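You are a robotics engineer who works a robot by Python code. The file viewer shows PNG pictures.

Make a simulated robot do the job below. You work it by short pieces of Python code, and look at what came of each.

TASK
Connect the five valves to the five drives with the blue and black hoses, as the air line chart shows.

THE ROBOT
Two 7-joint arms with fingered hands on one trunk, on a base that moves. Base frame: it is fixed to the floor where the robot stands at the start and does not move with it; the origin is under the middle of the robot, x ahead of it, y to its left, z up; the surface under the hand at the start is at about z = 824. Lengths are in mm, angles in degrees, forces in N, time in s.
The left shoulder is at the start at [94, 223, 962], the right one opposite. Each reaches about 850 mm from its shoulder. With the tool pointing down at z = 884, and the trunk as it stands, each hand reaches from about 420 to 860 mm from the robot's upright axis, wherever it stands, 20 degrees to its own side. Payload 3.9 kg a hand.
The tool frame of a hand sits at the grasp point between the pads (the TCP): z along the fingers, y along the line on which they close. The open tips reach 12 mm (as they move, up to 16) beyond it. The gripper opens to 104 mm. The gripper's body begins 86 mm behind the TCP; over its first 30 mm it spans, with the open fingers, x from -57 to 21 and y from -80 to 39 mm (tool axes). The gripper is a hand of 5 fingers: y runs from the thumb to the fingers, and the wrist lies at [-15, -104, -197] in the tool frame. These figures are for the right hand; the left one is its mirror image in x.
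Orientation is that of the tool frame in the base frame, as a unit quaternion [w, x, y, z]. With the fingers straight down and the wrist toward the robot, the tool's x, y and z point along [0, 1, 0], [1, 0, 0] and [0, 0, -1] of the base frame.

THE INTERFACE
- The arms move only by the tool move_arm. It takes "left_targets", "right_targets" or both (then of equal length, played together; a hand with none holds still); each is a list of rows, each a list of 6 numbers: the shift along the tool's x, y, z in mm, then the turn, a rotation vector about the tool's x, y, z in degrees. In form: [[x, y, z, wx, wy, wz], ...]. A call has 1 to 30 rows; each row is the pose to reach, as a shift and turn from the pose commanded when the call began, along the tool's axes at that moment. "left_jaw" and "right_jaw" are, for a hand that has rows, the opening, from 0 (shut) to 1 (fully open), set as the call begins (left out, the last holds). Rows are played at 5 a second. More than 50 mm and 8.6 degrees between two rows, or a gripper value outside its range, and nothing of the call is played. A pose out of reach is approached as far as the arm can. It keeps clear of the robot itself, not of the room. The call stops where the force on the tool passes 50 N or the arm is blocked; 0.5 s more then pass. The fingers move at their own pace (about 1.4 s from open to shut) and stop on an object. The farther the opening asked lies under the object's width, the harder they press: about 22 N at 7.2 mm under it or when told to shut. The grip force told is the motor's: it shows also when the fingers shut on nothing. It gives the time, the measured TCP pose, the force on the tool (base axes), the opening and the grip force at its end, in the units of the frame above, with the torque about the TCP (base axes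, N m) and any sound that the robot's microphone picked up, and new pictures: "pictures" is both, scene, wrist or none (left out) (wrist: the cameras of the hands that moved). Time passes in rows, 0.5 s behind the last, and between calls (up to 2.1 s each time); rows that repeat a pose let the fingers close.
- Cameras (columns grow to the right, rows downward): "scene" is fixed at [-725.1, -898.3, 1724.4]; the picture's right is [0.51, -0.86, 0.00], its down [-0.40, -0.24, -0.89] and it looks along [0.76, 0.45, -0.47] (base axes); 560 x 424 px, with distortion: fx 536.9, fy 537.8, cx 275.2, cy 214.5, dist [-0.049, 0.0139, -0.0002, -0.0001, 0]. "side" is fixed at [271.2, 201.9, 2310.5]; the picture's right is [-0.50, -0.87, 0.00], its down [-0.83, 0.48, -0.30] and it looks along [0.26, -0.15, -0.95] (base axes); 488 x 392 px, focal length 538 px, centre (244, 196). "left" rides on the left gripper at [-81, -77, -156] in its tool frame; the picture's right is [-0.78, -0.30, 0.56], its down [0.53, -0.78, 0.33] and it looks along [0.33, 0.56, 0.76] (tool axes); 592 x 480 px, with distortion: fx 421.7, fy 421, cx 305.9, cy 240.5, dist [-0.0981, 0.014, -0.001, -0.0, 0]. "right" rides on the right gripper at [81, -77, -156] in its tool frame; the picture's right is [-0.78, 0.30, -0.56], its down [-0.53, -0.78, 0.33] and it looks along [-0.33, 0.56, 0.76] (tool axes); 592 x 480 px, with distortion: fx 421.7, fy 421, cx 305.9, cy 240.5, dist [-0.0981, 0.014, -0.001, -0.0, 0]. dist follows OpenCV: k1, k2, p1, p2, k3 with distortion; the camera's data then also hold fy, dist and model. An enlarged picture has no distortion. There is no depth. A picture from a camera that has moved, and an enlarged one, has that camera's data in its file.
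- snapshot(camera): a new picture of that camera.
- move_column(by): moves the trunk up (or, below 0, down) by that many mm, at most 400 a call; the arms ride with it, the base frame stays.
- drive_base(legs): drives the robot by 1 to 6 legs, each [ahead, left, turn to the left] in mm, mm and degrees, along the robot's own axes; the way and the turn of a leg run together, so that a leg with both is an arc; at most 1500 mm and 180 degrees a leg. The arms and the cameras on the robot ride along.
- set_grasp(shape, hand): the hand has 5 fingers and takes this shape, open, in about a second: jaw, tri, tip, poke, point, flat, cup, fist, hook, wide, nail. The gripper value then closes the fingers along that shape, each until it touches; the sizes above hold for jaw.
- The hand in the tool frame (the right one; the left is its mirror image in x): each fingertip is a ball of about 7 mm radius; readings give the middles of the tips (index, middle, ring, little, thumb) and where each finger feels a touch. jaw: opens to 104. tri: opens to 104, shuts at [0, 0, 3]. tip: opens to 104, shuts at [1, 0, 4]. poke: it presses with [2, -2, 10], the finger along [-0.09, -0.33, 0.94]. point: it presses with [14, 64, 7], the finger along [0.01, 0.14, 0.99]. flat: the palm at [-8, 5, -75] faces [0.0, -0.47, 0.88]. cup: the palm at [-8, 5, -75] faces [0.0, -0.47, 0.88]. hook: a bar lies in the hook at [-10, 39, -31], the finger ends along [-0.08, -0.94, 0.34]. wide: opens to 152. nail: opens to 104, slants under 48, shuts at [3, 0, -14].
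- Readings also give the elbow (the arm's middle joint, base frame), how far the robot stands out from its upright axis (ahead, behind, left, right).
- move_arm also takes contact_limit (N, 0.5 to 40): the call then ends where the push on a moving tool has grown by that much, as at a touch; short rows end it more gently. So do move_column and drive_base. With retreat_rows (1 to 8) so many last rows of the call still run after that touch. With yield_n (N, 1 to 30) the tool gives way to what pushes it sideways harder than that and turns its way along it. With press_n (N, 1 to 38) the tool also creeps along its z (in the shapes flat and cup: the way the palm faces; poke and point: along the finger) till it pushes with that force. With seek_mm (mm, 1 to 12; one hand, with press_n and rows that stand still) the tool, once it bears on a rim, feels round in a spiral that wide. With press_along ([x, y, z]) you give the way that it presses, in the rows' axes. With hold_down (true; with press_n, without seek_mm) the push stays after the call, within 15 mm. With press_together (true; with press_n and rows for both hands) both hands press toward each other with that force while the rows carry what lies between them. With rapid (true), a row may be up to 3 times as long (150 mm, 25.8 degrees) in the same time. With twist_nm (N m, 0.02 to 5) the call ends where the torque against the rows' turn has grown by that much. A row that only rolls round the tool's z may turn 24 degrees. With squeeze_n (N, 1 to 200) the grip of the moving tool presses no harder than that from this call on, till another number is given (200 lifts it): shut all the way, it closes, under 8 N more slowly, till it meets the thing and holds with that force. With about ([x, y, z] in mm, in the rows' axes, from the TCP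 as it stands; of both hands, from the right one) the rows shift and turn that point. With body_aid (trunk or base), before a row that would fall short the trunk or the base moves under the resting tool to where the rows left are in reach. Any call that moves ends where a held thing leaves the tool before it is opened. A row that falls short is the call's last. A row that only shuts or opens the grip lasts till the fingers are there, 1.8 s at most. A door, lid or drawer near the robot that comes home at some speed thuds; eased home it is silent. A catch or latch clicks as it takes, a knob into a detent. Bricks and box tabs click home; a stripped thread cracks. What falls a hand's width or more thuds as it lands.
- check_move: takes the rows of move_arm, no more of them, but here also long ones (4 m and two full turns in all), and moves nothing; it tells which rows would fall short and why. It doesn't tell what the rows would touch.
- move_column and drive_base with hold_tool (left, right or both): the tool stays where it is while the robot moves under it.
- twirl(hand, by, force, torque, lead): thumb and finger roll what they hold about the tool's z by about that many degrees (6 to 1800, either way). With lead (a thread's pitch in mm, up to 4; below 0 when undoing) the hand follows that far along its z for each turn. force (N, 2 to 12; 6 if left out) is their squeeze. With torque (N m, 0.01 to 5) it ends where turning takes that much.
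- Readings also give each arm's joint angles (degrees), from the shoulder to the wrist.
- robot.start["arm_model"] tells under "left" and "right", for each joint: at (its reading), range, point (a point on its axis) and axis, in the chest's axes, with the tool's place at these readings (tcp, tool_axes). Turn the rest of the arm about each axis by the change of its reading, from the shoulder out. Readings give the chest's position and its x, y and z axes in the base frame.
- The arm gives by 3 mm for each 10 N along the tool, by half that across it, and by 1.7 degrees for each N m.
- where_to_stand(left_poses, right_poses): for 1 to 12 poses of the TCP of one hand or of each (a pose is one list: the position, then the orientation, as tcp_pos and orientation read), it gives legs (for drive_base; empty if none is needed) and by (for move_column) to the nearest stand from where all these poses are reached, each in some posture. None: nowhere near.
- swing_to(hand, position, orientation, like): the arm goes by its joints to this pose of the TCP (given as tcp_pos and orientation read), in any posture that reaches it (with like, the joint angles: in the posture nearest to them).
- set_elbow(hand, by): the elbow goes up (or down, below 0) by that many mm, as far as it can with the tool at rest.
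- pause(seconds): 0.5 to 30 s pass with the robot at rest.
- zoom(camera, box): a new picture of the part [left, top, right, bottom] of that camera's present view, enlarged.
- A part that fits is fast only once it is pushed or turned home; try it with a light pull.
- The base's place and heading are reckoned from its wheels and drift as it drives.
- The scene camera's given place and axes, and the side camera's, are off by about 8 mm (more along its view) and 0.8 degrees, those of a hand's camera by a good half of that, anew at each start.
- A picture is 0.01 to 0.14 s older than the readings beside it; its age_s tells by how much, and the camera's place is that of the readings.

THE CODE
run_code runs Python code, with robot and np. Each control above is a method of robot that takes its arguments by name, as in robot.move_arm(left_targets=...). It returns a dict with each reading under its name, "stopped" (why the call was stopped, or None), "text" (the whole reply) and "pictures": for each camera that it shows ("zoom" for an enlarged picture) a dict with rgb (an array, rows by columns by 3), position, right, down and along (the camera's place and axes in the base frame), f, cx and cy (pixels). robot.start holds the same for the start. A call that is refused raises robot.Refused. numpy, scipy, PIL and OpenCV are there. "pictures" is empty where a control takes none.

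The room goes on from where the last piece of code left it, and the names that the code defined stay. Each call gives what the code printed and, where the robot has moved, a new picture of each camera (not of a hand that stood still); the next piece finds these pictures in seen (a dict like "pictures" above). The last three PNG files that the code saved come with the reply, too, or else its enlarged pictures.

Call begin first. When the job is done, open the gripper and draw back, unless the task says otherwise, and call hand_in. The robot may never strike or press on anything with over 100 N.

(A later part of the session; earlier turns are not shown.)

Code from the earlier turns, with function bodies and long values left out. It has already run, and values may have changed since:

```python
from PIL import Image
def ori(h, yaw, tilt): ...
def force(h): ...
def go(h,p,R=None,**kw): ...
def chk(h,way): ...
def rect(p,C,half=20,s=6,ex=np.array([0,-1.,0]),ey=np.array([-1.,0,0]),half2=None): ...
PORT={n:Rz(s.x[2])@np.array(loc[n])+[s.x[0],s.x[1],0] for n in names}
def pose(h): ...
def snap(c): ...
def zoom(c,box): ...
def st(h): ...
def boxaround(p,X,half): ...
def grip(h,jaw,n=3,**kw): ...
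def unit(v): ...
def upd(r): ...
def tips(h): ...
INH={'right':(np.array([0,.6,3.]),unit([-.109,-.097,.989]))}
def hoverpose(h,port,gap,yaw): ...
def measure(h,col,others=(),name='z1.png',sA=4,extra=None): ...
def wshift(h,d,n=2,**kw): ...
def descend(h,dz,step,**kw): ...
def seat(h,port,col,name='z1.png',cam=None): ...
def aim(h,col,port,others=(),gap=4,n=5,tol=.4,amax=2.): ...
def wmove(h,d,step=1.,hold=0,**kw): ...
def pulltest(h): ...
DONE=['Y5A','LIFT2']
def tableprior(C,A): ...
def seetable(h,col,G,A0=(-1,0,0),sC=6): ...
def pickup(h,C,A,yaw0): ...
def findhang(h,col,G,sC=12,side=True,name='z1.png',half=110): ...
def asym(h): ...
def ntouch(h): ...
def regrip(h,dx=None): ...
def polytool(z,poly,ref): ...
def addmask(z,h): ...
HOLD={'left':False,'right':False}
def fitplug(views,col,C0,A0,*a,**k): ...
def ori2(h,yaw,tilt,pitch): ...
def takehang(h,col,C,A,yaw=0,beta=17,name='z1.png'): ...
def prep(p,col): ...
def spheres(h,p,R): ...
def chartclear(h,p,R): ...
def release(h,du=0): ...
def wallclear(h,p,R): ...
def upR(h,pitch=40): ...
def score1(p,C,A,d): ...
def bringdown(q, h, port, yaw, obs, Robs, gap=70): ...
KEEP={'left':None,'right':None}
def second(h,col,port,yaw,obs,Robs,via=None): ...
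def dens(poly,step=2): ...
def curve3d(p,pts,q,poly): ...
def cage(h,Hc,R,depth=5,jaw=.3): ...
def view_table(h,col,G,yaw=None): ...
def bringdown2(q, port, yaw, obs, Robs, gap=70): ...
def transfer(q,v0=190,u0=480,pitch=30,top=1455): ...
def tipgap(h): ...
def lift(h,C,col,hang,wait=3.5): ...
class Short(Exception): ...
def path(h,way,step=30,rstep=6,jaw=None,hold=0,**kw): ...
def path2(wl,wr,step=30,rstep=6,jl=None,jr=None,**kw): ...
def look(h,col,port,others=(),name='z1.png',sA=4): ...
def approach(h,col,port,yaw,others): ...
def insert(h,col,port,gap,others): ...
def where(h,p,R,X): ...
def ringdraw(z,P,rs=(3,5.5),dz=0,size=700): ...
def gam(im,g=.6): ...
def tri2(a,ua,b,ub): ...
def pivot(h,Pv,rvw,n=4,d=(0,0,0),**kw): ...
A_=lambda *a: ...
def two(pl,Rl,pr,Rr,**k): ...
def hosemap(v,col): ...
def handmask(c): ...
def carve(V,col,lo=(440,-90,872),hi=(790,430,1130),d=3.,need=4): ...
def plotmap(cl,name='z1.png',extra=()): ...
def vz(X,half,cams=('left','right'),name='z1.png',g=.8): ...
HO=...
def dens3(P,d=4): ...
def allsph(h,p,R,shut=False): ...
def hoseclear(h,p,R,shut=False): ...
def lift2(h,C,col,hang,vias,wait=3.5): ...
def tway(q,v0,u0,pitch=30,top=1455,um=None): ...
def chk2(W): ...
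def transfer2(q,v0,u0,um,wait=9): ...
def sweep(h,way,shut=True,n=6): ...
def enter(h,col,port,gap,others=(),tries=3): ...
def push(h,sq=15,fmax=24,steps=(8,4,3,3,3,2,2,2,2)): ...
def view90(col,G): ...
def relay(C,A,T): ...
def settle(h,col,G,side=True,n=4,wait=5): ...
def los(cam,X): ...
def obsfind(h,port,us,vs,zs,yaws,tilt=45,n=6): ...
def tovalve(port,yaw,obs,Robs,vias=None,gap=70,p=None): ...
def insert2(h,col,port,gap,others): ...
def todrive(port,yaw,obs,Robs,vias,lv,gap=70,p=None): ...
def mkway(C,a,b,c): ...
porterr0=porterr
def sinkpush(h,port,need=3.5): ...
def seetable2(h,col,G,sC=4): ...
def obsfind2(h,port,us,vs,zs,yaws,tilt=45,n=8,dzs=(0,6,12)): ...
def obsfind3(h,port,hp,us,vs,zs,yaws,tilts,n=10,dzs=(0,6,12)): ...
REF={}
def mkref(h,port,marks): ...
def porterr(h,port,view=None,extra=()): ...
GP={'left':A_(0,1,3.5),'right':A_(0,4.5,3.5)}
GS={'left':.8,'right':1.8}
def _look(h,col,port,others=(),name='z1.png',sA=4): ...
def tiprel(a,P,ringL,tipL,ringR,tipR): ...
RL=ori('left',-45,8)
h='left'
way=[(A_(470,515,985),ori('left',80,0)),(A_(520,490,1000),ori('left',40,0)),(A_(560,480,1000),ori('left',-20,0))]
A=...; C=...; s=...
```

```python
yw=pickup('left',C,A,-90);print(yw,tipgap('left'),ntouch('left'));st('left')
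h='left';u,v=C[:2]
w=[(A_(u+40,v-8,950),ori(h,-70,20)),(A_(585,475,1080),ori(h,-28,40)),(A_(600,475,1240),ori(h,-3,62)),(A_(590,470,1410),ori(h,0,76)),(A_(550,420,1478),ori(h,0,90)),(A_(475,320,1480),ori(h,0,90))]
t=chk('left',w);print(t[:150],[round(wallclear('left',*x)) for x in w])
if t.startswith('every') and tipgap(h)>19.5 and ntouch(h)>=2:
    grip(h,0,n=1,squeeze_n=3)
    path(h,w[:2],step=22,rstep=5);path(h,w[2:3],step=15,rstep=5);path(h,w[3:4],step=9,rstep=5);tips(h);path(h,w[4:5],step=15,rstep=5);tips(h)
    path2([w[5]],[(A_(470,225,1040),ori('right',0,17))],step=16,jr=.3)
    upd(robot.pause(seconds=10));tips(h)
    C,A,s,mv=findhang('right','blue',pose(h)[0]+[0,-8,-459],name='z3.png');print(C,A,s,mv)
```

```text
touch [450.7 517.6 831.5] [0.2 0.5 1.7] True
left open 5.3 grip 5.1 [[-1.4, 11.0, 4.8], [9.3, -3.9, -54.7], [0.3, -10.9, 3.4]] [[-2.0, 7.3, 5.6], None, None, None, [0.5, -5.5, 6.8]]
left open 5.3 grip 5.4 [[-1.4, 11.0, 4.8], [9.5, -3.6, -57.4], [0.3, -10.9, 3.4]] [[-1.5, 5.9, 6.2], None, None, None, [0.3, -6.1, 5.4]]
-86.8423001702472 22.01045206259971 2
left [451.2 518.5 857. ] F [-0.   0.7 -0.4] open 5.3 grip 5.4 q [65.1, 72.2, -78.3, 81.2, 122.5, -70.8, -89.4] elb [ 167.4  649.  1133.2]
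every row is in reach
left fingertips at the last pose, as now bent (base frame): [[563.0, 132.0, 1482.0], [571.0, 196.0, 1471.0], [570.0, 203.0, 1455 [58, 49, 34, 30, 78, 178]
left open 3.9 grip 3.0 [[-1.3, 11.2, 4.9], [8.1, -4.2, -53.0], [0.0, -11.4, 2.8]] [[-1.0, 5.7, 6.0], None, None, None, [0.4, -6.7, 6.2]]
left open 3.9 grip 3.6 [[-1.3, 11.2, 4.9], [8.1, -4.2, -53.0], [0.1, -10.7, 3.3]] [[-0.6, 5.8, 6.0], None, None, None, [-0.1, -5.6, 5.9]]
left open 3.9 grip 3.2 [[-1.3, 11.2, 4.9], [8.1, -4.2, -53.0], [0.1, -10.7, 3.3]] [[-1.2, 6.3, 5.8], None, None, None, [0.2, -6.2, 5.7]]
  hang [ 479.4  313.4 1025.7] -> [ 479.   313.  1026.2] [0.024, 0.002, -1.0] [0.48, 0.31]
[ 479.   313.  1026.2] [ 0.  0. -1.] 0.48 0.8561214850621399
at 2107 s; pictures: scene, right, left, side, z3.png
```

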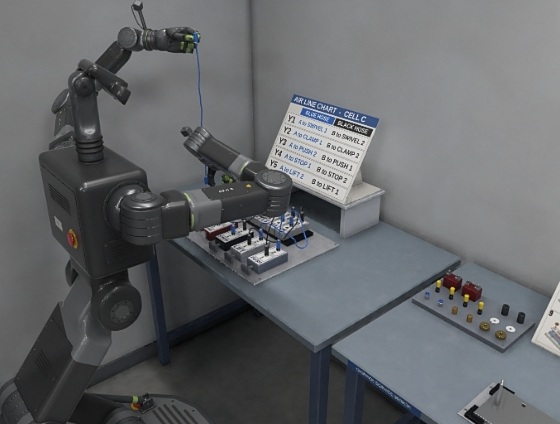

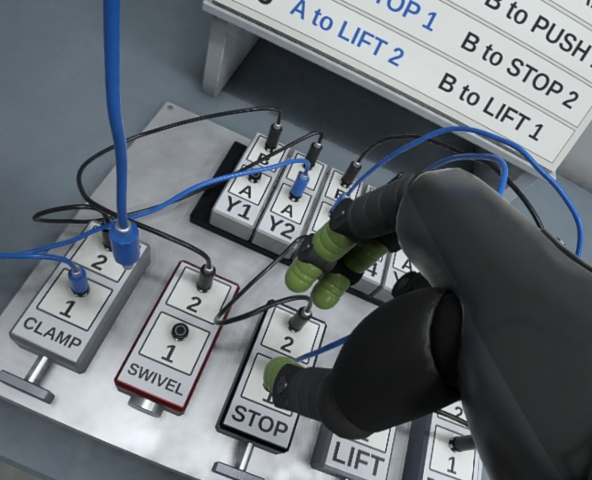

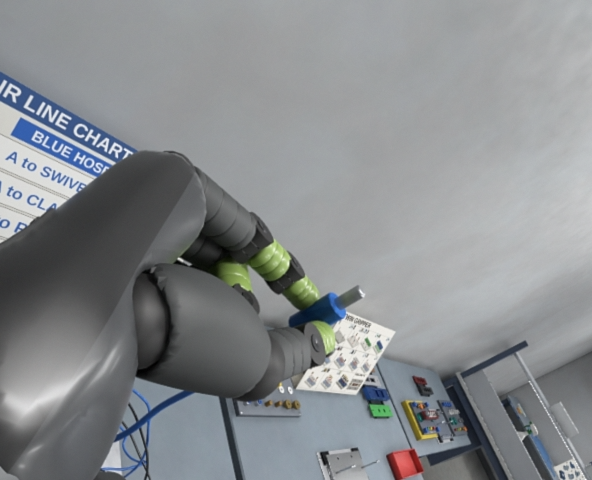

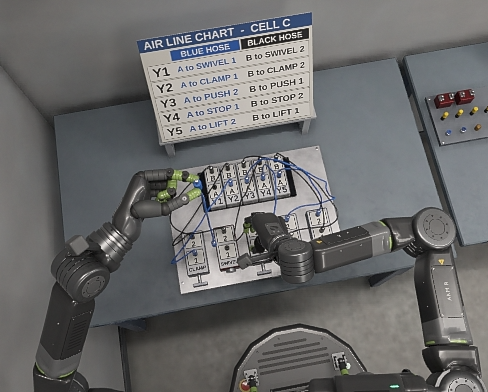

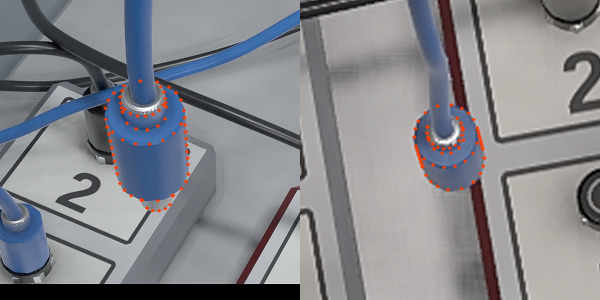

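```python
GP['right']=A_(0,1.5,3.5);GS['right']=1.2;GP['left']=A_(0,1.5,3.5);GS['left']=1.2
ok=takehang('right','blue',C,A,name='z2.png');print(ok,asym('right'),INH['right'])
t=chk2(tway('right',225,497,um=565));print(t[:100])
```

```text
servo [-1.   0.2  6.2] [-0.363, -0.007, 0.932] 0.44
  servo [-0.   1.8  4.3] [-0.368, -0.012, 0.93] 0.43
right open 3.4 grip 6.7 [[8.8, 10.3, 4.3], [-8.5, 3.3, 3.0], [-0.4, -9.6, 2.5]] [[7.2, 6.5, 4.9], [-3.8, 0.6, 7.9], None, None, [3.5, -5.0, 3.1]]
  regrip 2.3
right open 6.2 grip 6.2 [[9.6, 6.7, 2.7], [-7.9, 8.5, 3.8], [-0.6, -12.1, 3.5]] [[4.0, 2.8, 2.4], [-7.0, 4.8, 4.0], None, None, [0.5, -6.2, 3.2]]
  in hand [-0.8 -0.3  3.2] [-0.162, -0.061, 0.985] tip [-4.9 -1.9 28.3] [0.26]
True -1.7999999999999998 (array([-0.8, -0.3,  3.2]), array([-0.2, -0.1,  1. ]))
every row is in reach
left fingertips at the last pose, as now bent (base frame): [[574.0, 220.0, 12
at 2118 s; pictures: scene, right, side, z2.png
```

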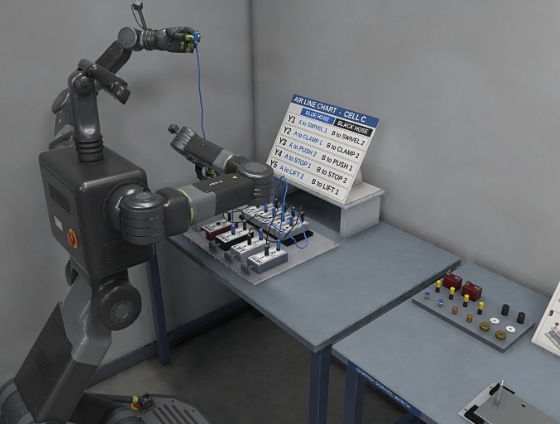

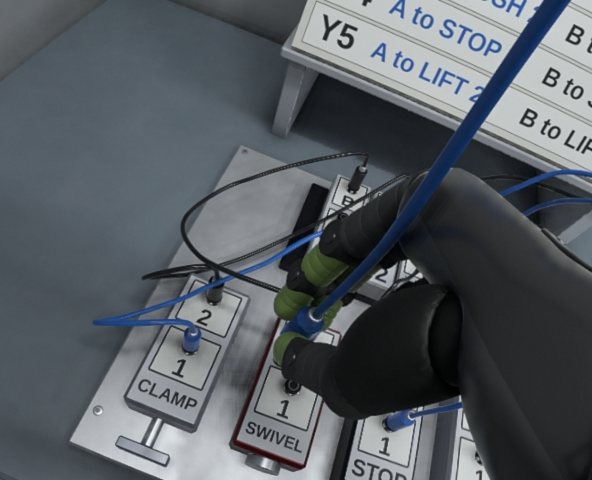

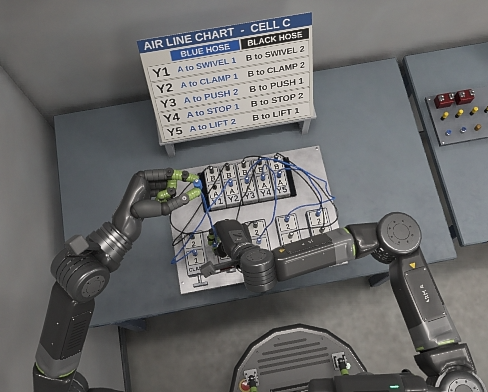

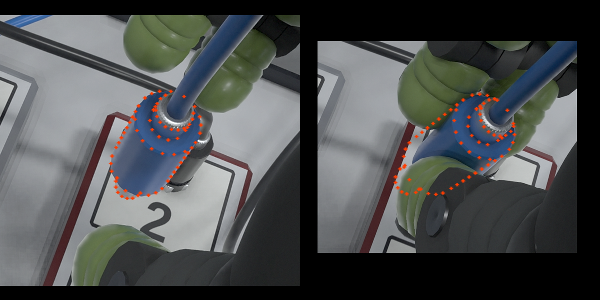

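```python
G=transfer2('right',225,497,565,wait=13);st('left')
C,A,s,mv=findhang('left','blue',G,sC=13,half=130,side=False);print(C,A,s,mv)
if s>.3 and mv<5:
    ok=takehang('left','blue',C,A);print(ok,asym('left'),INH['left'])
```

```text
dists [285, 267, 291]
right open 4.3 grip 7.1 [[7.2, 6.4, 3.7], [-9.3, 8.7, 3.4], [-0.5, -11.0, 3.0]] [[4.1, 4.2, 0.9], [-5.5, 5.1, 5.3], None, None, [0.0, -6.4, 2.9]]
right open 5.3 grip 4.6 [[8.7, 7.6, 4.0], [-8.3, 9.6, 3.7], [1.4, -11.4, 2.9]] [[5.4, 3.1, 3.4], [-4.5, 4.5, 5.3], None, None, [0.7, -4.8, 2.8]]
left [ 450.9  343.7 1037.6] F [-0.7 -0.6 -0.4] open 32.3 grip 0.1 q [37.5, 60.8, -17.7, 130.2, 67.4, -81.9, 56.0] elb [ 172.2  623.9 1062. ]
  hang [ 458.3  222.1 1004.2] -> [ 459.3  220.9 1001.9] [-0.109, 0.046, -0.993] [0.46]
[ 459.3  220.9 1001.9] [-0.1  0.  -1. ] 0.46 2.812293275035859
  servo [ 4.5 -0.9 -4.1] [0.29, 0.045, 0.956] 0.45
  servo [-1.1  1.1  1.6] [0.296, 0.056, 0.954] 0.43
  servo [0.4 1.7 4. ] [0.293, 0.062, 0.954] 0.44
left open 3.7 grip 5.1 [[-9.5, 6.3, 4.5], [9.5, 6.8, 3.5], [-1.0, -12.2, 3.2]] [[-5.0, 2.2, 3.4], [5.1, 3.1, 5.3], None, None, [-0.1, -6.7, 3.1]]
  in hand [-0.3  0.5  4.4] [0.196, -0.07, 0.978] tip [ 4.7 -1.3 29.3] [0.43]
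True -0.5 (array([-0.3,  0.5,  4.4]), array([ 0.2, -0.1,  1. ]))
at 2158 s; pictures: scene, right, left, side, z1.png
```

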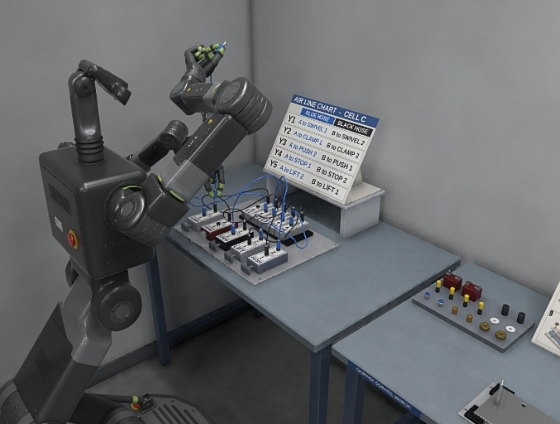

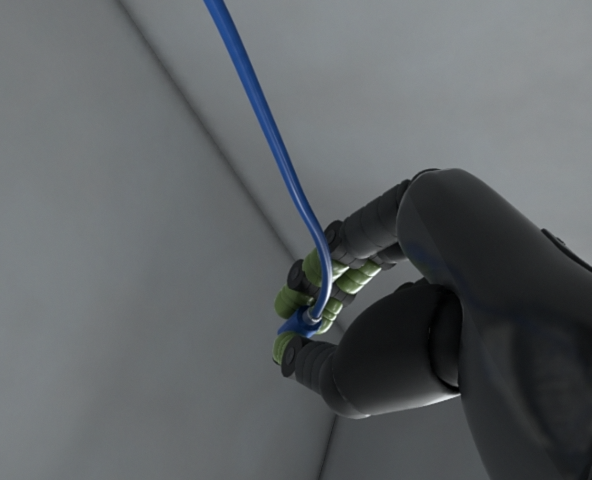

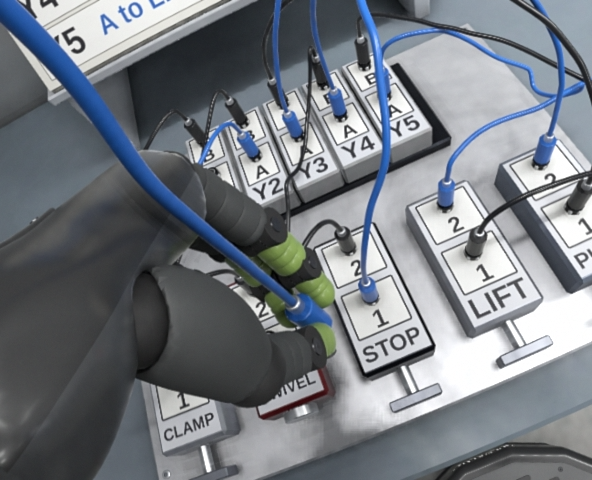

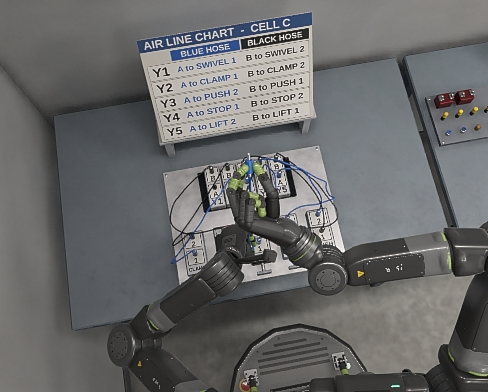

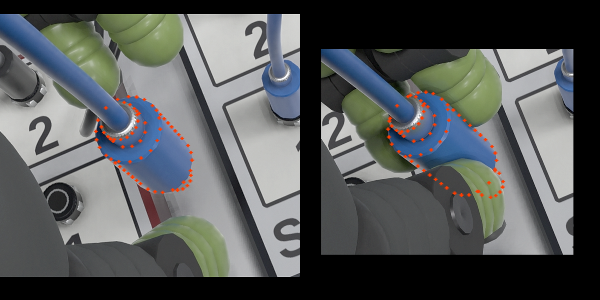

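```python
INH['left']=(A_(-.3,1,4.4),unit([.2,-.05,.978]))
hp=hoverpose('left','Y1A',4,-42)
for off,gap in [((-30,5),80),((-32,8),40),((-32,8),6),((-16,-13),5),((0,0),4),((0,0),-12)]:
    p,R=hoverpose('left','Y1A',gap,-42);p=p+[*off,0];print(off,gap,p,hoseclear('left',p,R,True),round(chartclear('left',p,R)))
sv=HO.pop('CLAMP2')
obsfind3('right','Y1A',hp,(520,550,580),(60,90,120,150),(1090,1120),(0,15),(30,45),n=12,dzs=(0,6,12))
HO['CLAMP2']=sv
```

```text
(-30, 5) 80 [641.4 296.4 988.7] {} 118
(-32, 8) 40 [639.4 299.4 948.7] {'CLAMP1': (4, 10)} 99
(-32, 8) 6 [639.4 299.4 914.7] {'CLAMP2': (6, 11), 'CLAMP1': (10, 13), 'SWIVEL2': (15, 3)} 83
(-16, -13) 5 [655.4 278.4 913.7] {'CLAMP2': (0, 11), 'CLAMP1': (0, 13), 'SWIVEL2': (14, 3)} 68
(0, 0) 4 [671.4 291.4 912.7] {'CLAMP2': (-1, 10), 'CLAMP1': (19, 13), 'SWIVEL2': (9, 14)} 54
(0, 0) -12 [671.4 291.4 896.7] {'CLAMP2': (-7, 12), 'CLAMP1': (20, 13), 'SWIVEL2': (-1, 2)} 52
(5.1, 12, 51, (520, 60, 1090), 0, 45, [185.0, 251.0], array([ 444.,    7., 1259.]), 332)
(3.5, 10, 51, (520, 90, 1090), 0, 45, [207.0, 254.0], array([ 444.,   37., 1259.]), 312)
(2.9, 9, 49, (550, 60, 1090), 0, 45, [173.0, 271.0], array([ 474.,    7., 1259.]), 320)
(2.7, 9, 50, (520, 60, 1090), 15, 30, [189.0, 186.0], array([ 449.,   33., 1267.]), 332)
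(2.5, 9, 49, (520, 60, 1120), 0, 45, [194.0, 265.0], array([ 444.,    7., 1289.]), 350)
(2.3, 8, 51, (520, 120, 1090), 0, 45, [230.0, 258.0], array([ 444.,   67., 1259.]), 294)
(2.0, 8, 50, (520, 60, 1090), 0, 30, [127.0, 208.0], array([ 444.,   52., 1267.]), 332)
(2.0, 9, 48, (520, 60, 1120), 15, 45, [244.0, 237.0], array([ 461.,  -11., 1289.]), 350)
(1.6, 8, 48, (550, 90, 1090), 0, 45, [195.0, 276.0], array([ 474.,   37., 1259.]), 299)
(1.3, 8, 50, (520, 90, 1090), 15, 30, [210.0, 198.0], array([ 449.,   63., 1267.]), 312)
(1.1, 8, 50, (520, 60, 1090), 15, 45, [238.0, 221.0], array([ 461.,  -11., 1259.]), 332)
(1.1, 7, 47, (550, 90, 1090), 15, 45, [242.0, 247.0], array([ 491.,   19., 1259.]), 299)
at 2158 s; pictures: none, as the robot has not moved
```

```python
p,R=hoverpose('left','Y1A',80,-42);p=p+[-30,5,0]
tovalve('Y1A',-42,[535,75,1100],ori('right',0,45),vias=[(485,290,1060),(580,310,1050),p+[-10,10,35]],p=p)
KEEP['left']=None;print(look('left','blue','Y1A',['right'],sA=7))
```

```text
{} {} [340, 277, 284, 270]
left open 3.1 grip 7.0 [[-9.5, 6.3, 4.5], [8.3, 6.5, 4.2], [-0.5, -11.6, 2.4]] [[-4.8, 4.4, 3.6], [3.8, 3.3, 6.7], None, None, [-1.6, -5.8, 2.5]]
right open 4.9 grip 7.0 [[9.2, 8.1, 4.5], [-8.7, 8.6, 4.2], [0.9, -10.8, 2.5]] [[4.8, 4.2, 3.1], [-5.6, 4.9, 4.6], None, None, [0.9, -5.1, 3.0]]
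  look Y1A ct [-0.7  0.5  4.1] at [0.161, -0.069, 0.985] | d [32.36, -5.04, -82.03] ang 2.3 sc [0.45, 0.29] rings [3, 1]
(array([ 32.4,  -5. , -82. ]), array([-0., -0., -1.]), 0.45)
at 2168 s; pictures: scene, right, left, side, z1.png
```

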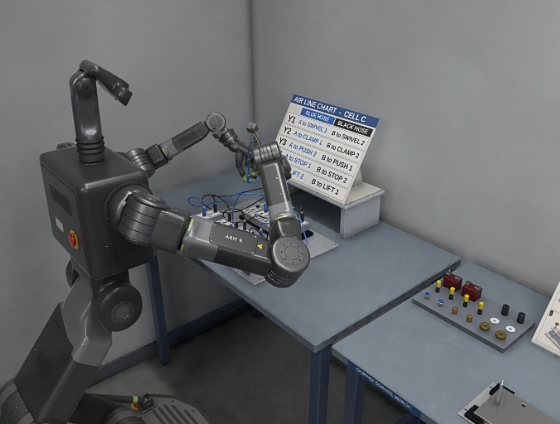

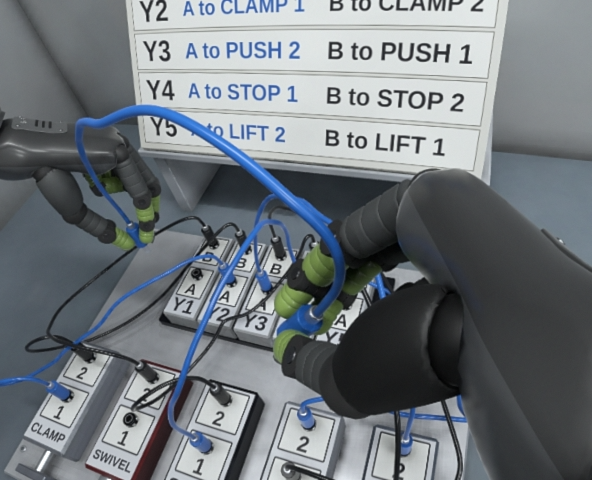

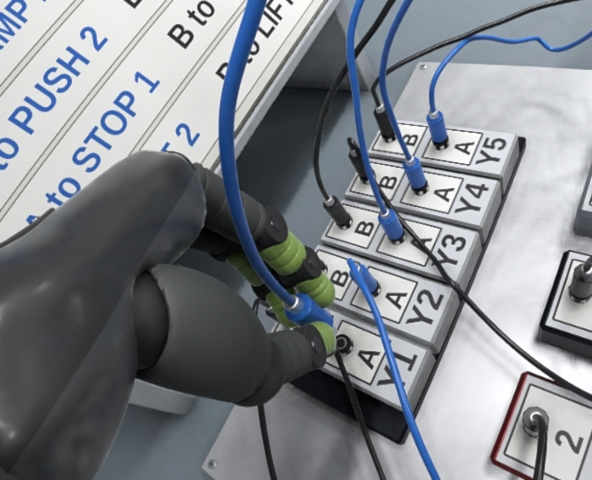

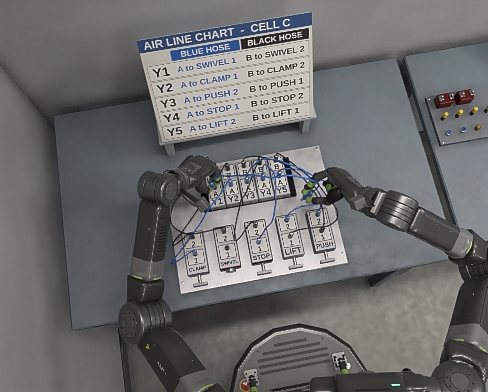

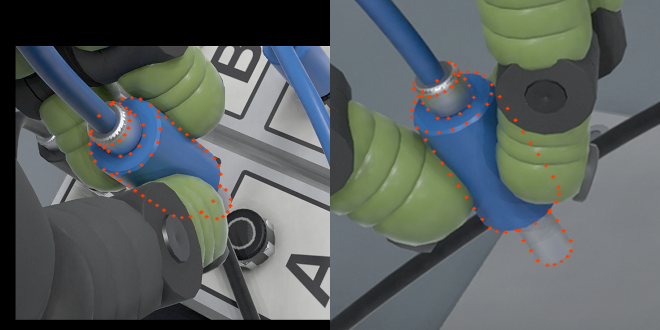

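```python
porterr_ring=porterr0;porterr0_save=porterr0
full=snap('left');z=zoom('left',boxaround(full,PORT['Y1A'],35));e,k=porterr('left','Y1A',full,[z]);print(e,k,porterr0('left','Y1A',full,[z]))
ims=[]
for M in [(653,290,871),(627,290,871),(627,244,871)]:
    M=A_(*M);z=zoom('left',boxaround(full,M,30));z['position']=z['position']-e
    t=rect(z,M,10,6).astype(np.float32).mean(2);REF[('left',tuple(M))]=t;ims.append(t)
Image.fromarray(np.hstack(ims).astype(np.uint8)).save('z3.png')
def hov(off,gap,yaw=-42,port='Y1A',h='left'):
    p,R=hoverpose(h,port,gap,yaw);return p+[*off,0],R
r=path('left',[hov((-32,8),40),hov((-32,8),10)],step=8,rstep=3,contact_limit=3);st('left')
print(look('left','blue','Y1A',['right'],sA=4))
vs=vz([655,290,895],60,name='z2.png')
```

```text
[ 0.5  1.2 -1. ] 3 (array([ 0. ,  1.3, -0.1]), 1)
left [640.3 296.6 917.1] F [ 0.3 -0.8  0.5] open 3.1 grip 6.7 q [55.4, 30.2, -35.7, 72.0, 71.2, -71.8, -19.7] elb [ 300.4  497.8 1023.7]
  look Y1A ct [-1.2  0.   3.2] at [0.161, -0.072, 0.984] | d [33.4, -6.54, -10.02] ang 0.3 sc [0.44, 0.32] rings [3, 3]
(array([ 33.4,  -6.5, -10. ]), array([-0., -0., -1.]), 0.44)
at 2171 s; pictures: scene, left, side, z3.png, z1.png, z2.png
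```

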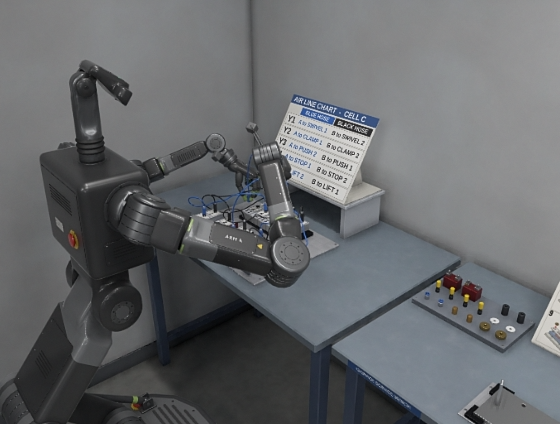

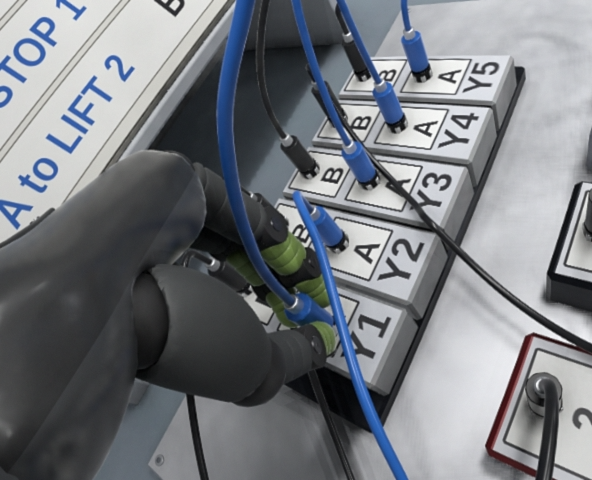

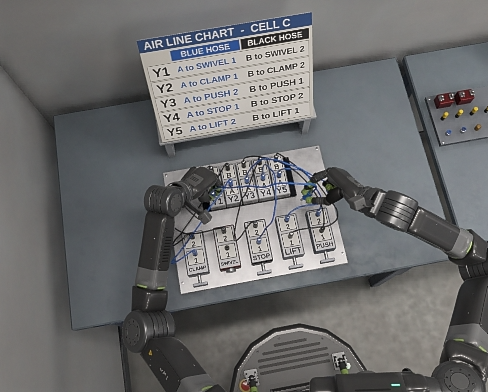

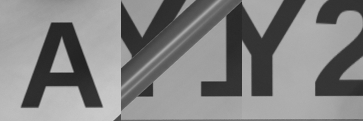

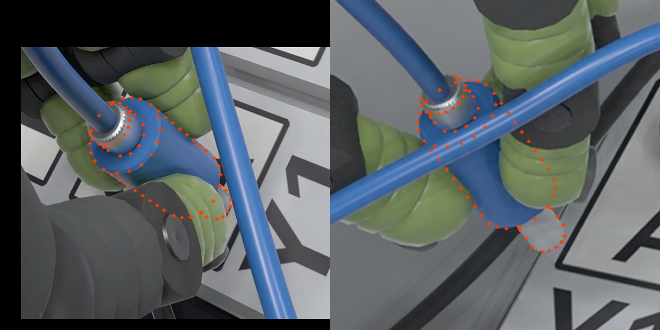

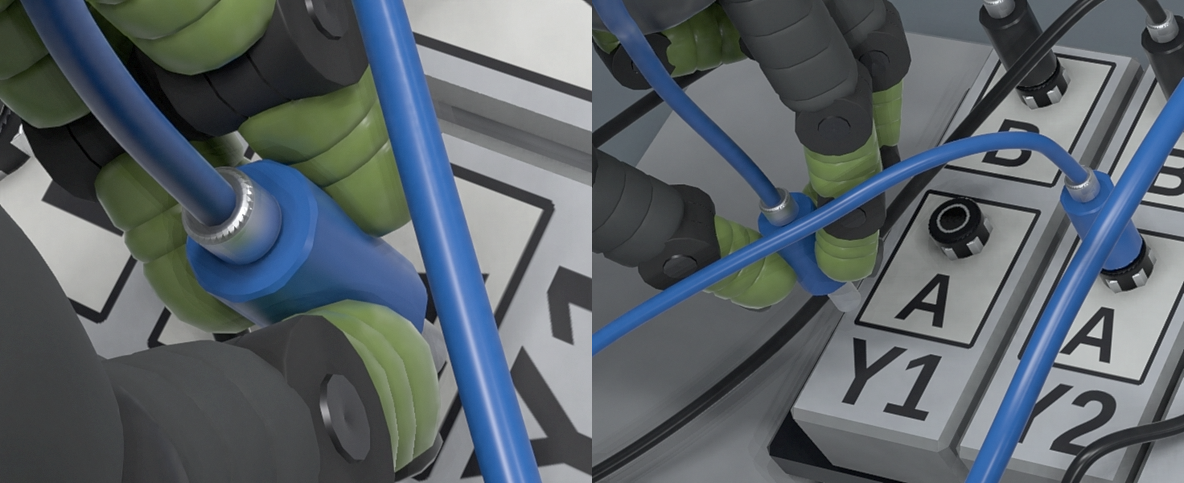

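```python
REF.pop(('left',(627.,290.,871.)),None);KEEP['left']=INH['left']
r=path('left',[hov((-28,0),0),hov((-18,-13),-1),hov((-11,-9),-1)],step=3,contact_limit=2.5);st('left');tips('left')
print(look('left','blue','Y1A',['right']))
vs=vz([668,288,890],45,name='z2.png')
```

```text
left [660.8 283.7 908.7] F [-0.8 -0.1 -0.7] open 2.0 grip 6.8 q [58.0, 26.0, -36.9, 65.0, 69.8, -70.1, -22.4] elb [ 319.9  475.8 1032.2]
left open 2.0 grip 6.8 [[-10.2, 6.7, 3.2], [8.3, 6.5, 4.2], [-0.5, -11.8, 3.7]] [[-6.3, 3.2, 2.8], [4.4, 2.8, 6.2], None, None, [-0.3, -5.7, 2.6]]
  look Y1A ct [-1.2  0.2  3.4] at [0.163, -0.057, 0.985] | d [11.95, 7.81, -1.91] ang 0.8 sc [0.38, 0.27] rings [3, 1]
(array([11.9,  7.8, -1.9]), array([ 0., -0., -1.]), 0.38)
at 2174 s; pictures: scene, left, side, z1.png, z2.png
```

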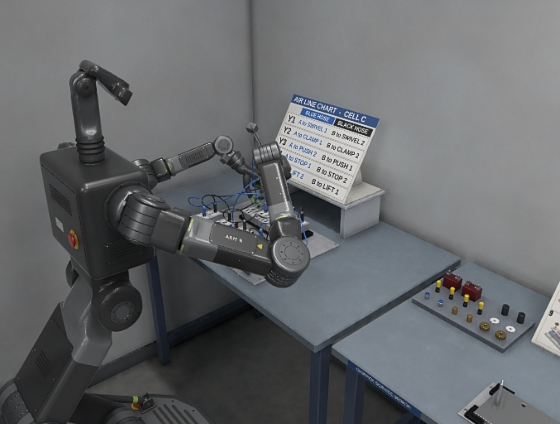

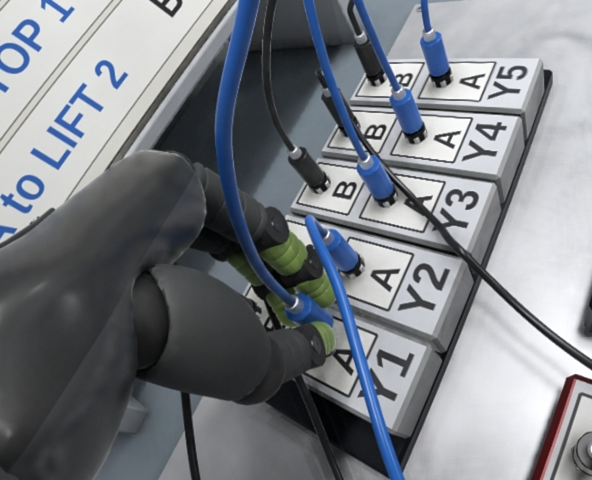

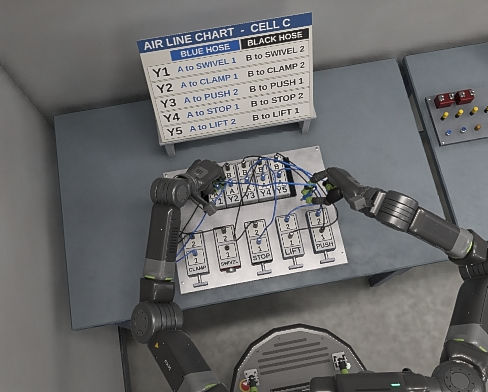

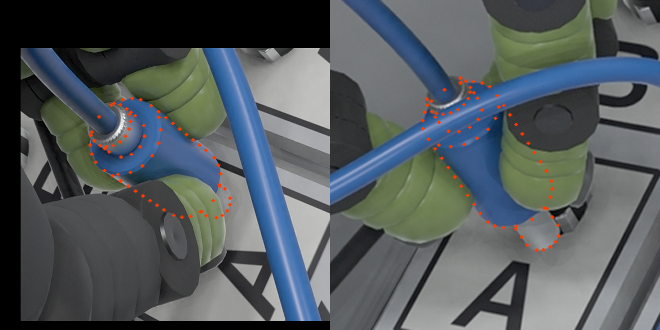

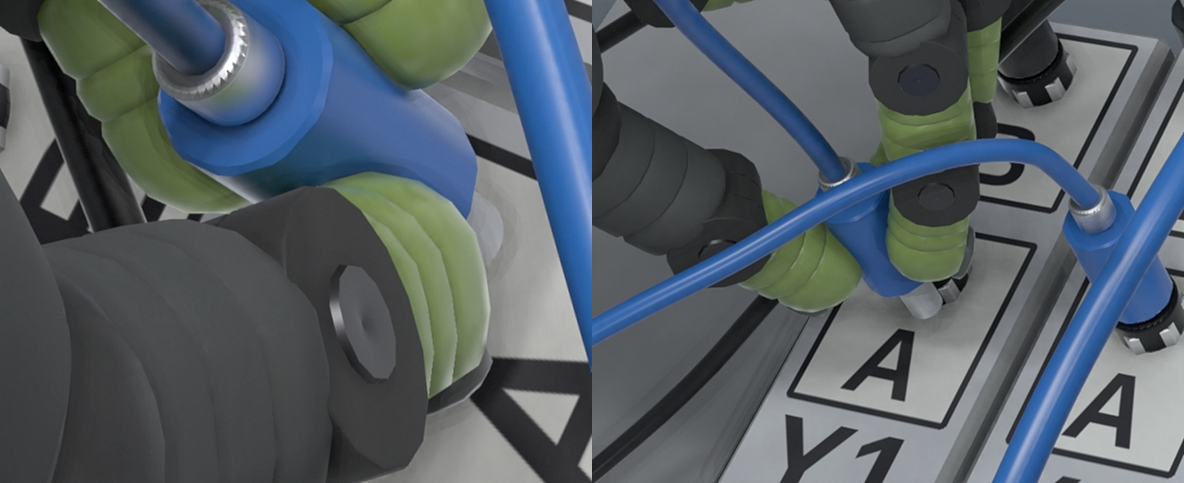

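```python
wmove('left',[0,0,2.2],2,hold=1);r=wmove('left',[11.9,7.8,0],2,hold=1,contact_limit=2.5);print(bool(r['stopped']));st('left')
ok,gap=aim('left','blue','Y1A',['right'],gap=3.5,n=4);print(ok,gap);tips('left')
P_=PORT['Y1A'];a=vz(P_+[0,0,6],26,name='z2.png',g=.6)
```

```text
False
left [673.6 292.2 910.5] F [-0.3 -1.  -1. ] open 1.7 grip 6.8 q [60.1, 25.0, -36.6, 59.9, 70.5, -70.2, -25.7] elb [ 325.7  468.1 1036.9]
  look Y1A ct [-1.2  0.2  3.5] at [0.161, -0.049, 0.986] | d [-0.58, -0.8, -4.07] ang 1.2 sc [0.43, 0.34] rings [5, 1]
  look Y1A ct [-1.2  0.3  3.6] at [0.16, -0.05, 0.986] | d [0.47, 0.71, -2.71] ang 1.2 sc [0.43, 0.33] rings [4, 1]
  look Y1A ct [-1.1  0.3  3.6] at [0.157, -0.049, 0.986] | d [0.13, 0.56, -2.89] ang 0.2 sc [0.43, 0.32] rings [4, 1]
  look Y1A ct [-1.1  0.4  3.7] at [0.157, -0.049, 0.986] | d [-0.2, -0.01, -3.5] ang 0.3 sc [0.43, 0.33] rings [4, 1]
True 3.5012194481167853
left open 1.7 grip 7.1 [[-10.2, 6.7, 3.2], [8.3, 6.5, 4.2], [-0.5, -11.8, 3.7]] [[-5.3, 2.9, 2.6], [5.7, 3.0, 5.7], None, None, [-1.3, -6.4, 2.9]]
at 2179 s; pictures: scene, left, side, z1.png, z2.png
```

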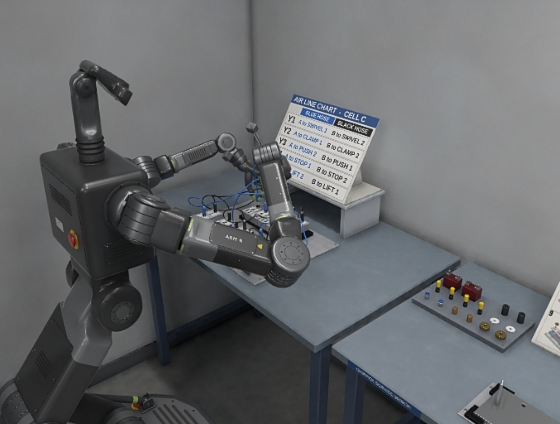

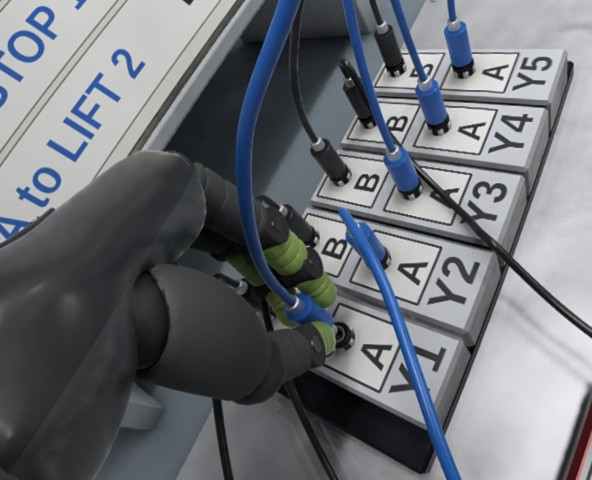

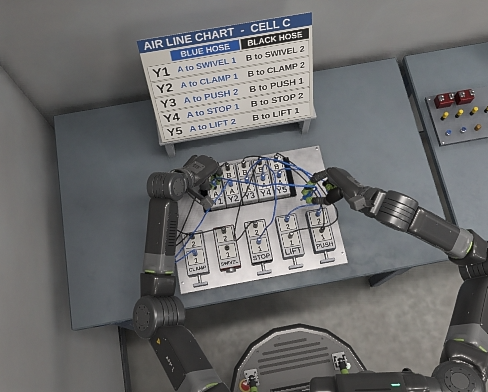

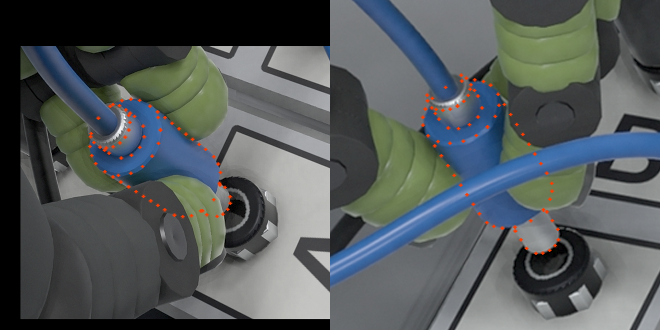

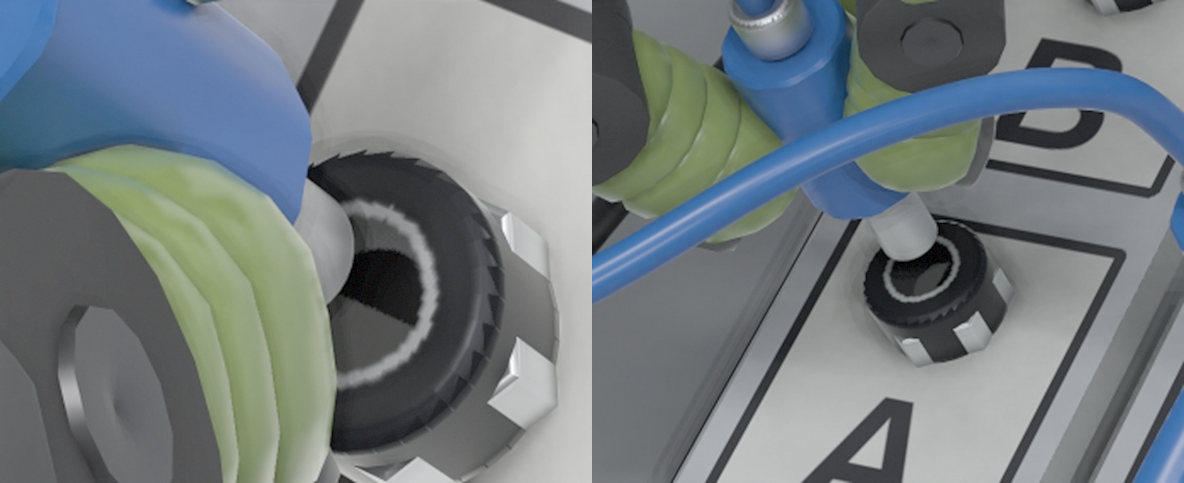

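```python
z0=pose('left')[0][2];r=wmove('left',[0,0,-9.5],1,contact_limit=3.);print(pose('left')[0],z0-pose('left')[0][2],force('left'),bool(r['stopped']))
vs=vz(P_+[0,0,6],24,name='z2.png',g=.6)
```

```text
[673.8 292.8 901.9] 8.300000000000068 [-0.9 -0.4  0.9] True
at 2182 s; pictures: scene, left, side, z2.png
```

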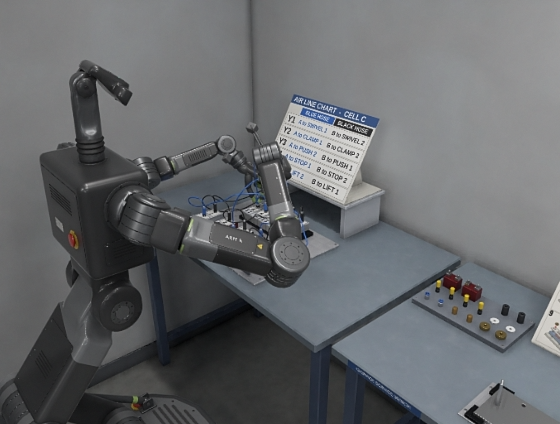

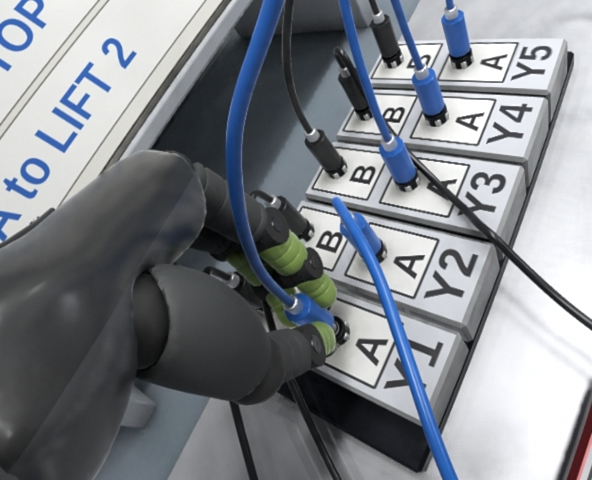

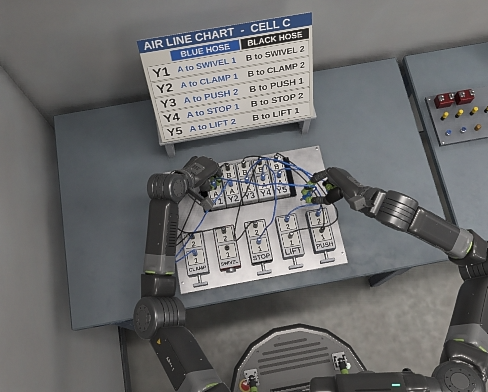

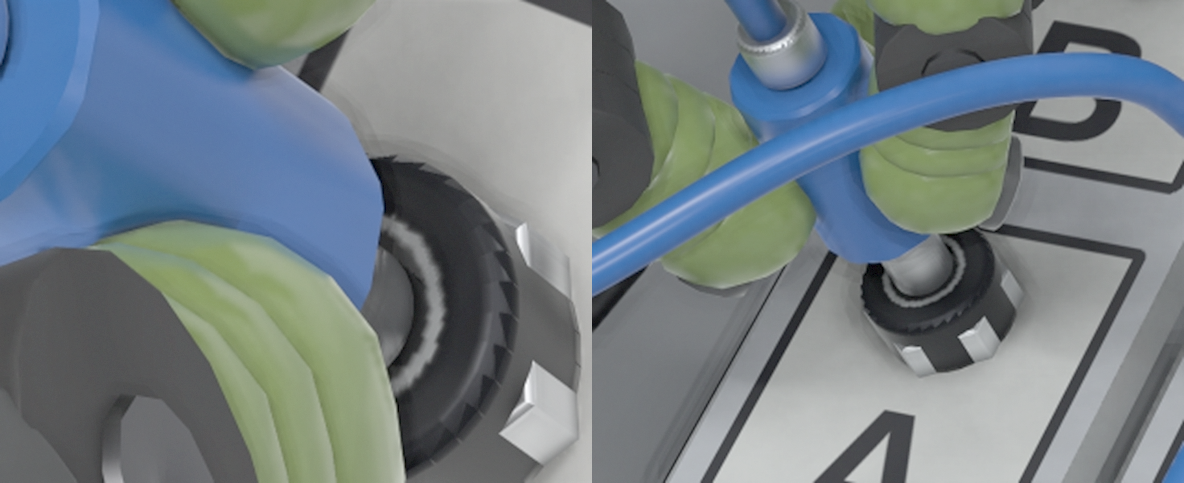

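```python
ok=sinkpush('left','Y1A',need=2);print(ok,DONE[-2:]);tips('left');tips('right')
vs=vz(P_+[0,0,14],36,name='z2.png',g=.6)
```

```text
sink 0.5 [-0.5  0.   3.1] []
   sink 2.2 [-0.8  0.   3.4] []
   sink 4.7 [-1.3 -0.8  6.1] []
   push 4 went 0.3 F [-4.4  2.2  9.1] grip 15.2 0.9 [] 
   push 7 went 1.7 F [-3.   2.3 11.9] grip 15.7 1.0 [] 
   push 10 went 1.8 F [-4.   1.6 14.3] grip 14.6 1.0 [] 
   push 13 went 6.9 F [-4.   2.3 13.2] grip 15.5 1.0 ['heard: snap'] 
   pull -3.3 rose 0.4 []
True ['SWIVEL2', 'Y1A']
left open 0.0 grip 10.6 [[-10.6, 9.1, 6.1], [8.6, -2.9, 0.6], [-1.5, -7.7, 2.5]] [[-6.6, 6.1, 5.4], [5.3, -0.2, 3.7], None, None, [-0.7, -2.8, 2.8]]
right open 4.4 grip 6.9 [[8.5, 7.7, 4.1], [-9.3, 8.8, 3.5], [1.2, -10.3, 2.7]] [[5.8, 4.5, 3.5], [-4.5, 5.6, 5.2], None, None, [1.0, -5.3, 2.5]]
at 2192 s; pictures: scene, left, side, z2.png
```

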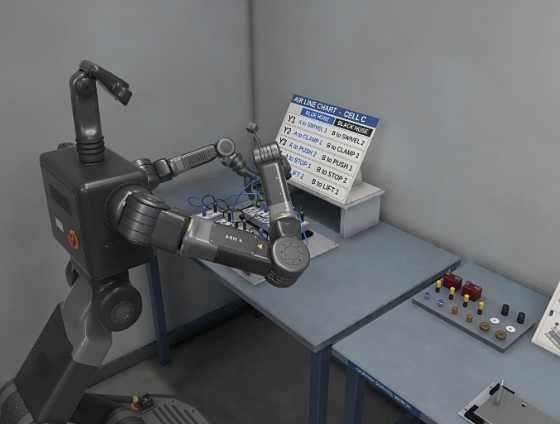

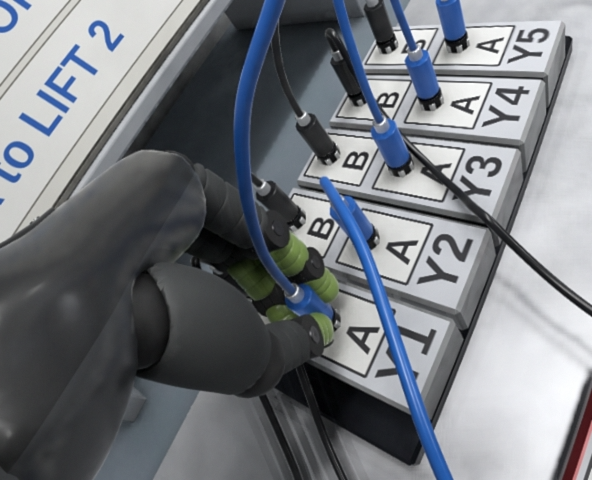

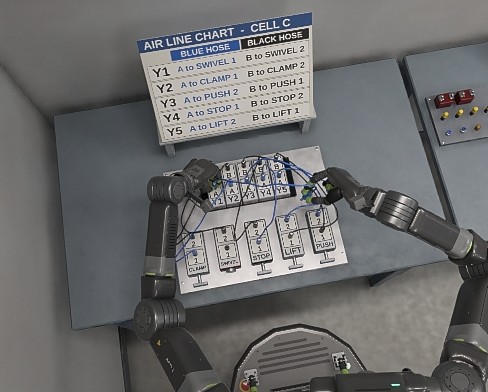

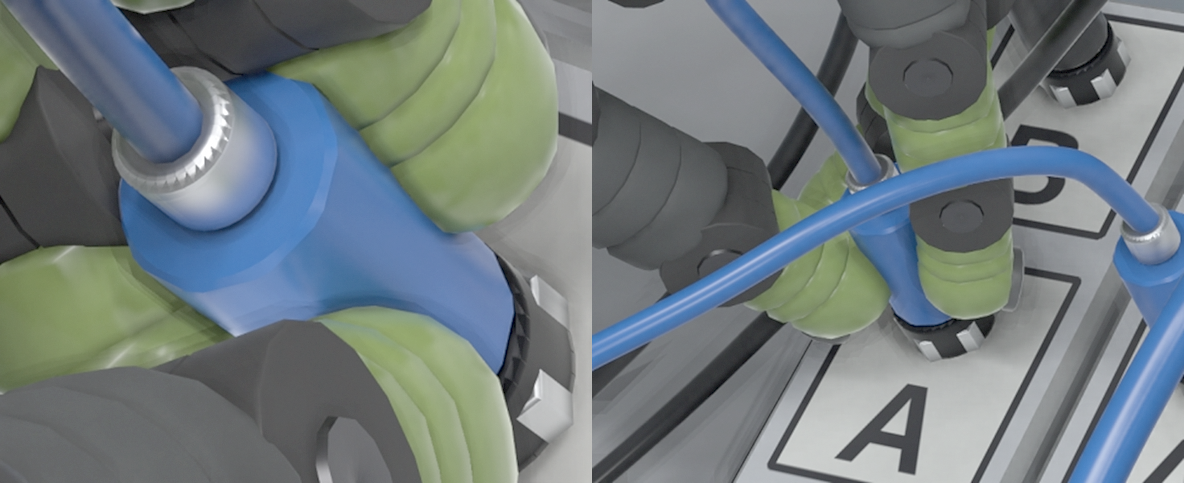

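```python
grip('left',.28,n=4);HOLD['left']=False;p,R=pose('left');print(force('left'))
r=path('left',[(p+[1,3,22],R),(p+[4,14,55],R),(p+[0,45,90],R),(p+[-25,95,115],R)],step=7,contact_limit=4);st('left')
seat('left','Y1A','blue',name='z1.png')
INH['right']=(A_(0,1,3.5),unit([-.15,-.04,1]))
c,a,s,vs=measure('right','blue',name='z2.png',sA=8);print(asym('right'))
for yaw in (-20,-8,5,15):
    for gap in (70,13,-12):
        p,R=hoverpose('right','SWIVEL1',gap,yaw);print('R',yaw,gap,hoseclear('right',p,R,True),chk('right',[(A_(510,200,1110),ori('right',0,30)),(p,R)])[:60].split('\n')[0])
hp=hoverpose('right','SWIVEL1',4,-8)
obsfind3('left','SWIVEL1',hp,(480,510,540),(420,450),(1000,1030),(-25,-10,5),(35,50),n=8,dzs=(0,10,20,30))
```

```text
[-0.3  1.5  0.5]
left [ 647.3  388.5 1006.3] F [-0.5 -0.3  0.3] open 28.6 grip 0.0 q [65.7, 35.3, -30.6, 64.4, 76.2, -84.4, -26.5] elb [ 312.9  522.7 1081.1]
  seat Y1A gap -0.92 tilt [0.009, 0.037, -0.999] score 0.51 rings 3
  in hand [-1.1  0.   3.3] [-0.183, -0.113, 0.977] tip [-5.8 -2.9 28.2] [0.38]
-1.1000000000000005
R -20 70 {} every row is in reach
R -20 13 {'STOP2': (5, 11), 'SWIVEL2': (15, 13)} every row is in reach
R -20 -12 {'STOP1': (22, 1), 'STOP2': (-7, 2), 'SWIVEL2': (11, 4)} every row is in reach
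R -8 70 {} every row is in reach
R -8 13 {'STOP2': (7, 11), 'SWIVEL2': (13, 13)} every row is in reach
R -8 -12 {'STOP1': (24, 1), 'STOP2': (-9, 3), 'SWIVEL2': (5, 4)} every row is in reach
R 5 70 {} every row is in reach
R 5 13 {'STOP2': (9, 11), 'SWIVEL2': (13, 13)} every row is in reach
R 5 -12 {'STOP2': (-3, 3), 'SWIVEL2': (0, 4)} every row is in reach
R 15 70 {} every row is in reach
R 15 13 {'STOP2': (11, 11), 'SWIVEL2': (13, 13)} every row is in reach
R 15 -12 {'STOP2': (5, 3), 'SWIVEL2': (-2, 4)} every row is in reach
(7.8, 27, 38, (540, 420, 1000), 5, 35, [526.0, 414.0], array([ 461.,  434., 1170.]), 176)
(7.7, 27, 16, (480, 420, 1000), 5, 35, [483.0, 329.0], array([ 401.,  434., 1170.]), 171)
(7.7, 27, 30, (510, 420, 1000), 5, 35, [503.0, 369.0], array([ 431.,  434., 1170.]), 171)
(7.7, 27, 41, (540, 420, 1000), -10, 35, [508.0, 358.0], array([ 468.,  454., 1170.]), 176)
(7.6, 27, 27, (480, 420, 1000), -10, 35, [453.0, 290.0], array([ 408.,  454., 1170.]), 171)
(7.6, 27, 40, (510, 420, 1000), -25, 35, [447.0, 286.0], array([ 449.,  471., 1170.]), 171)
(7.6, 27, 37, (510, 420, 1000), -10, 35, [479.0, 322.0], array([ 438.,  454., 1170.]), 171)
(7.6, 27, 39, (510, 420, 1000), 5, 50, [446.0, 397.0], array([ 428.,  477., 1159.]), 171)
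at 2201 s; pictures: scene, left, side, z1.png, z2.png
```

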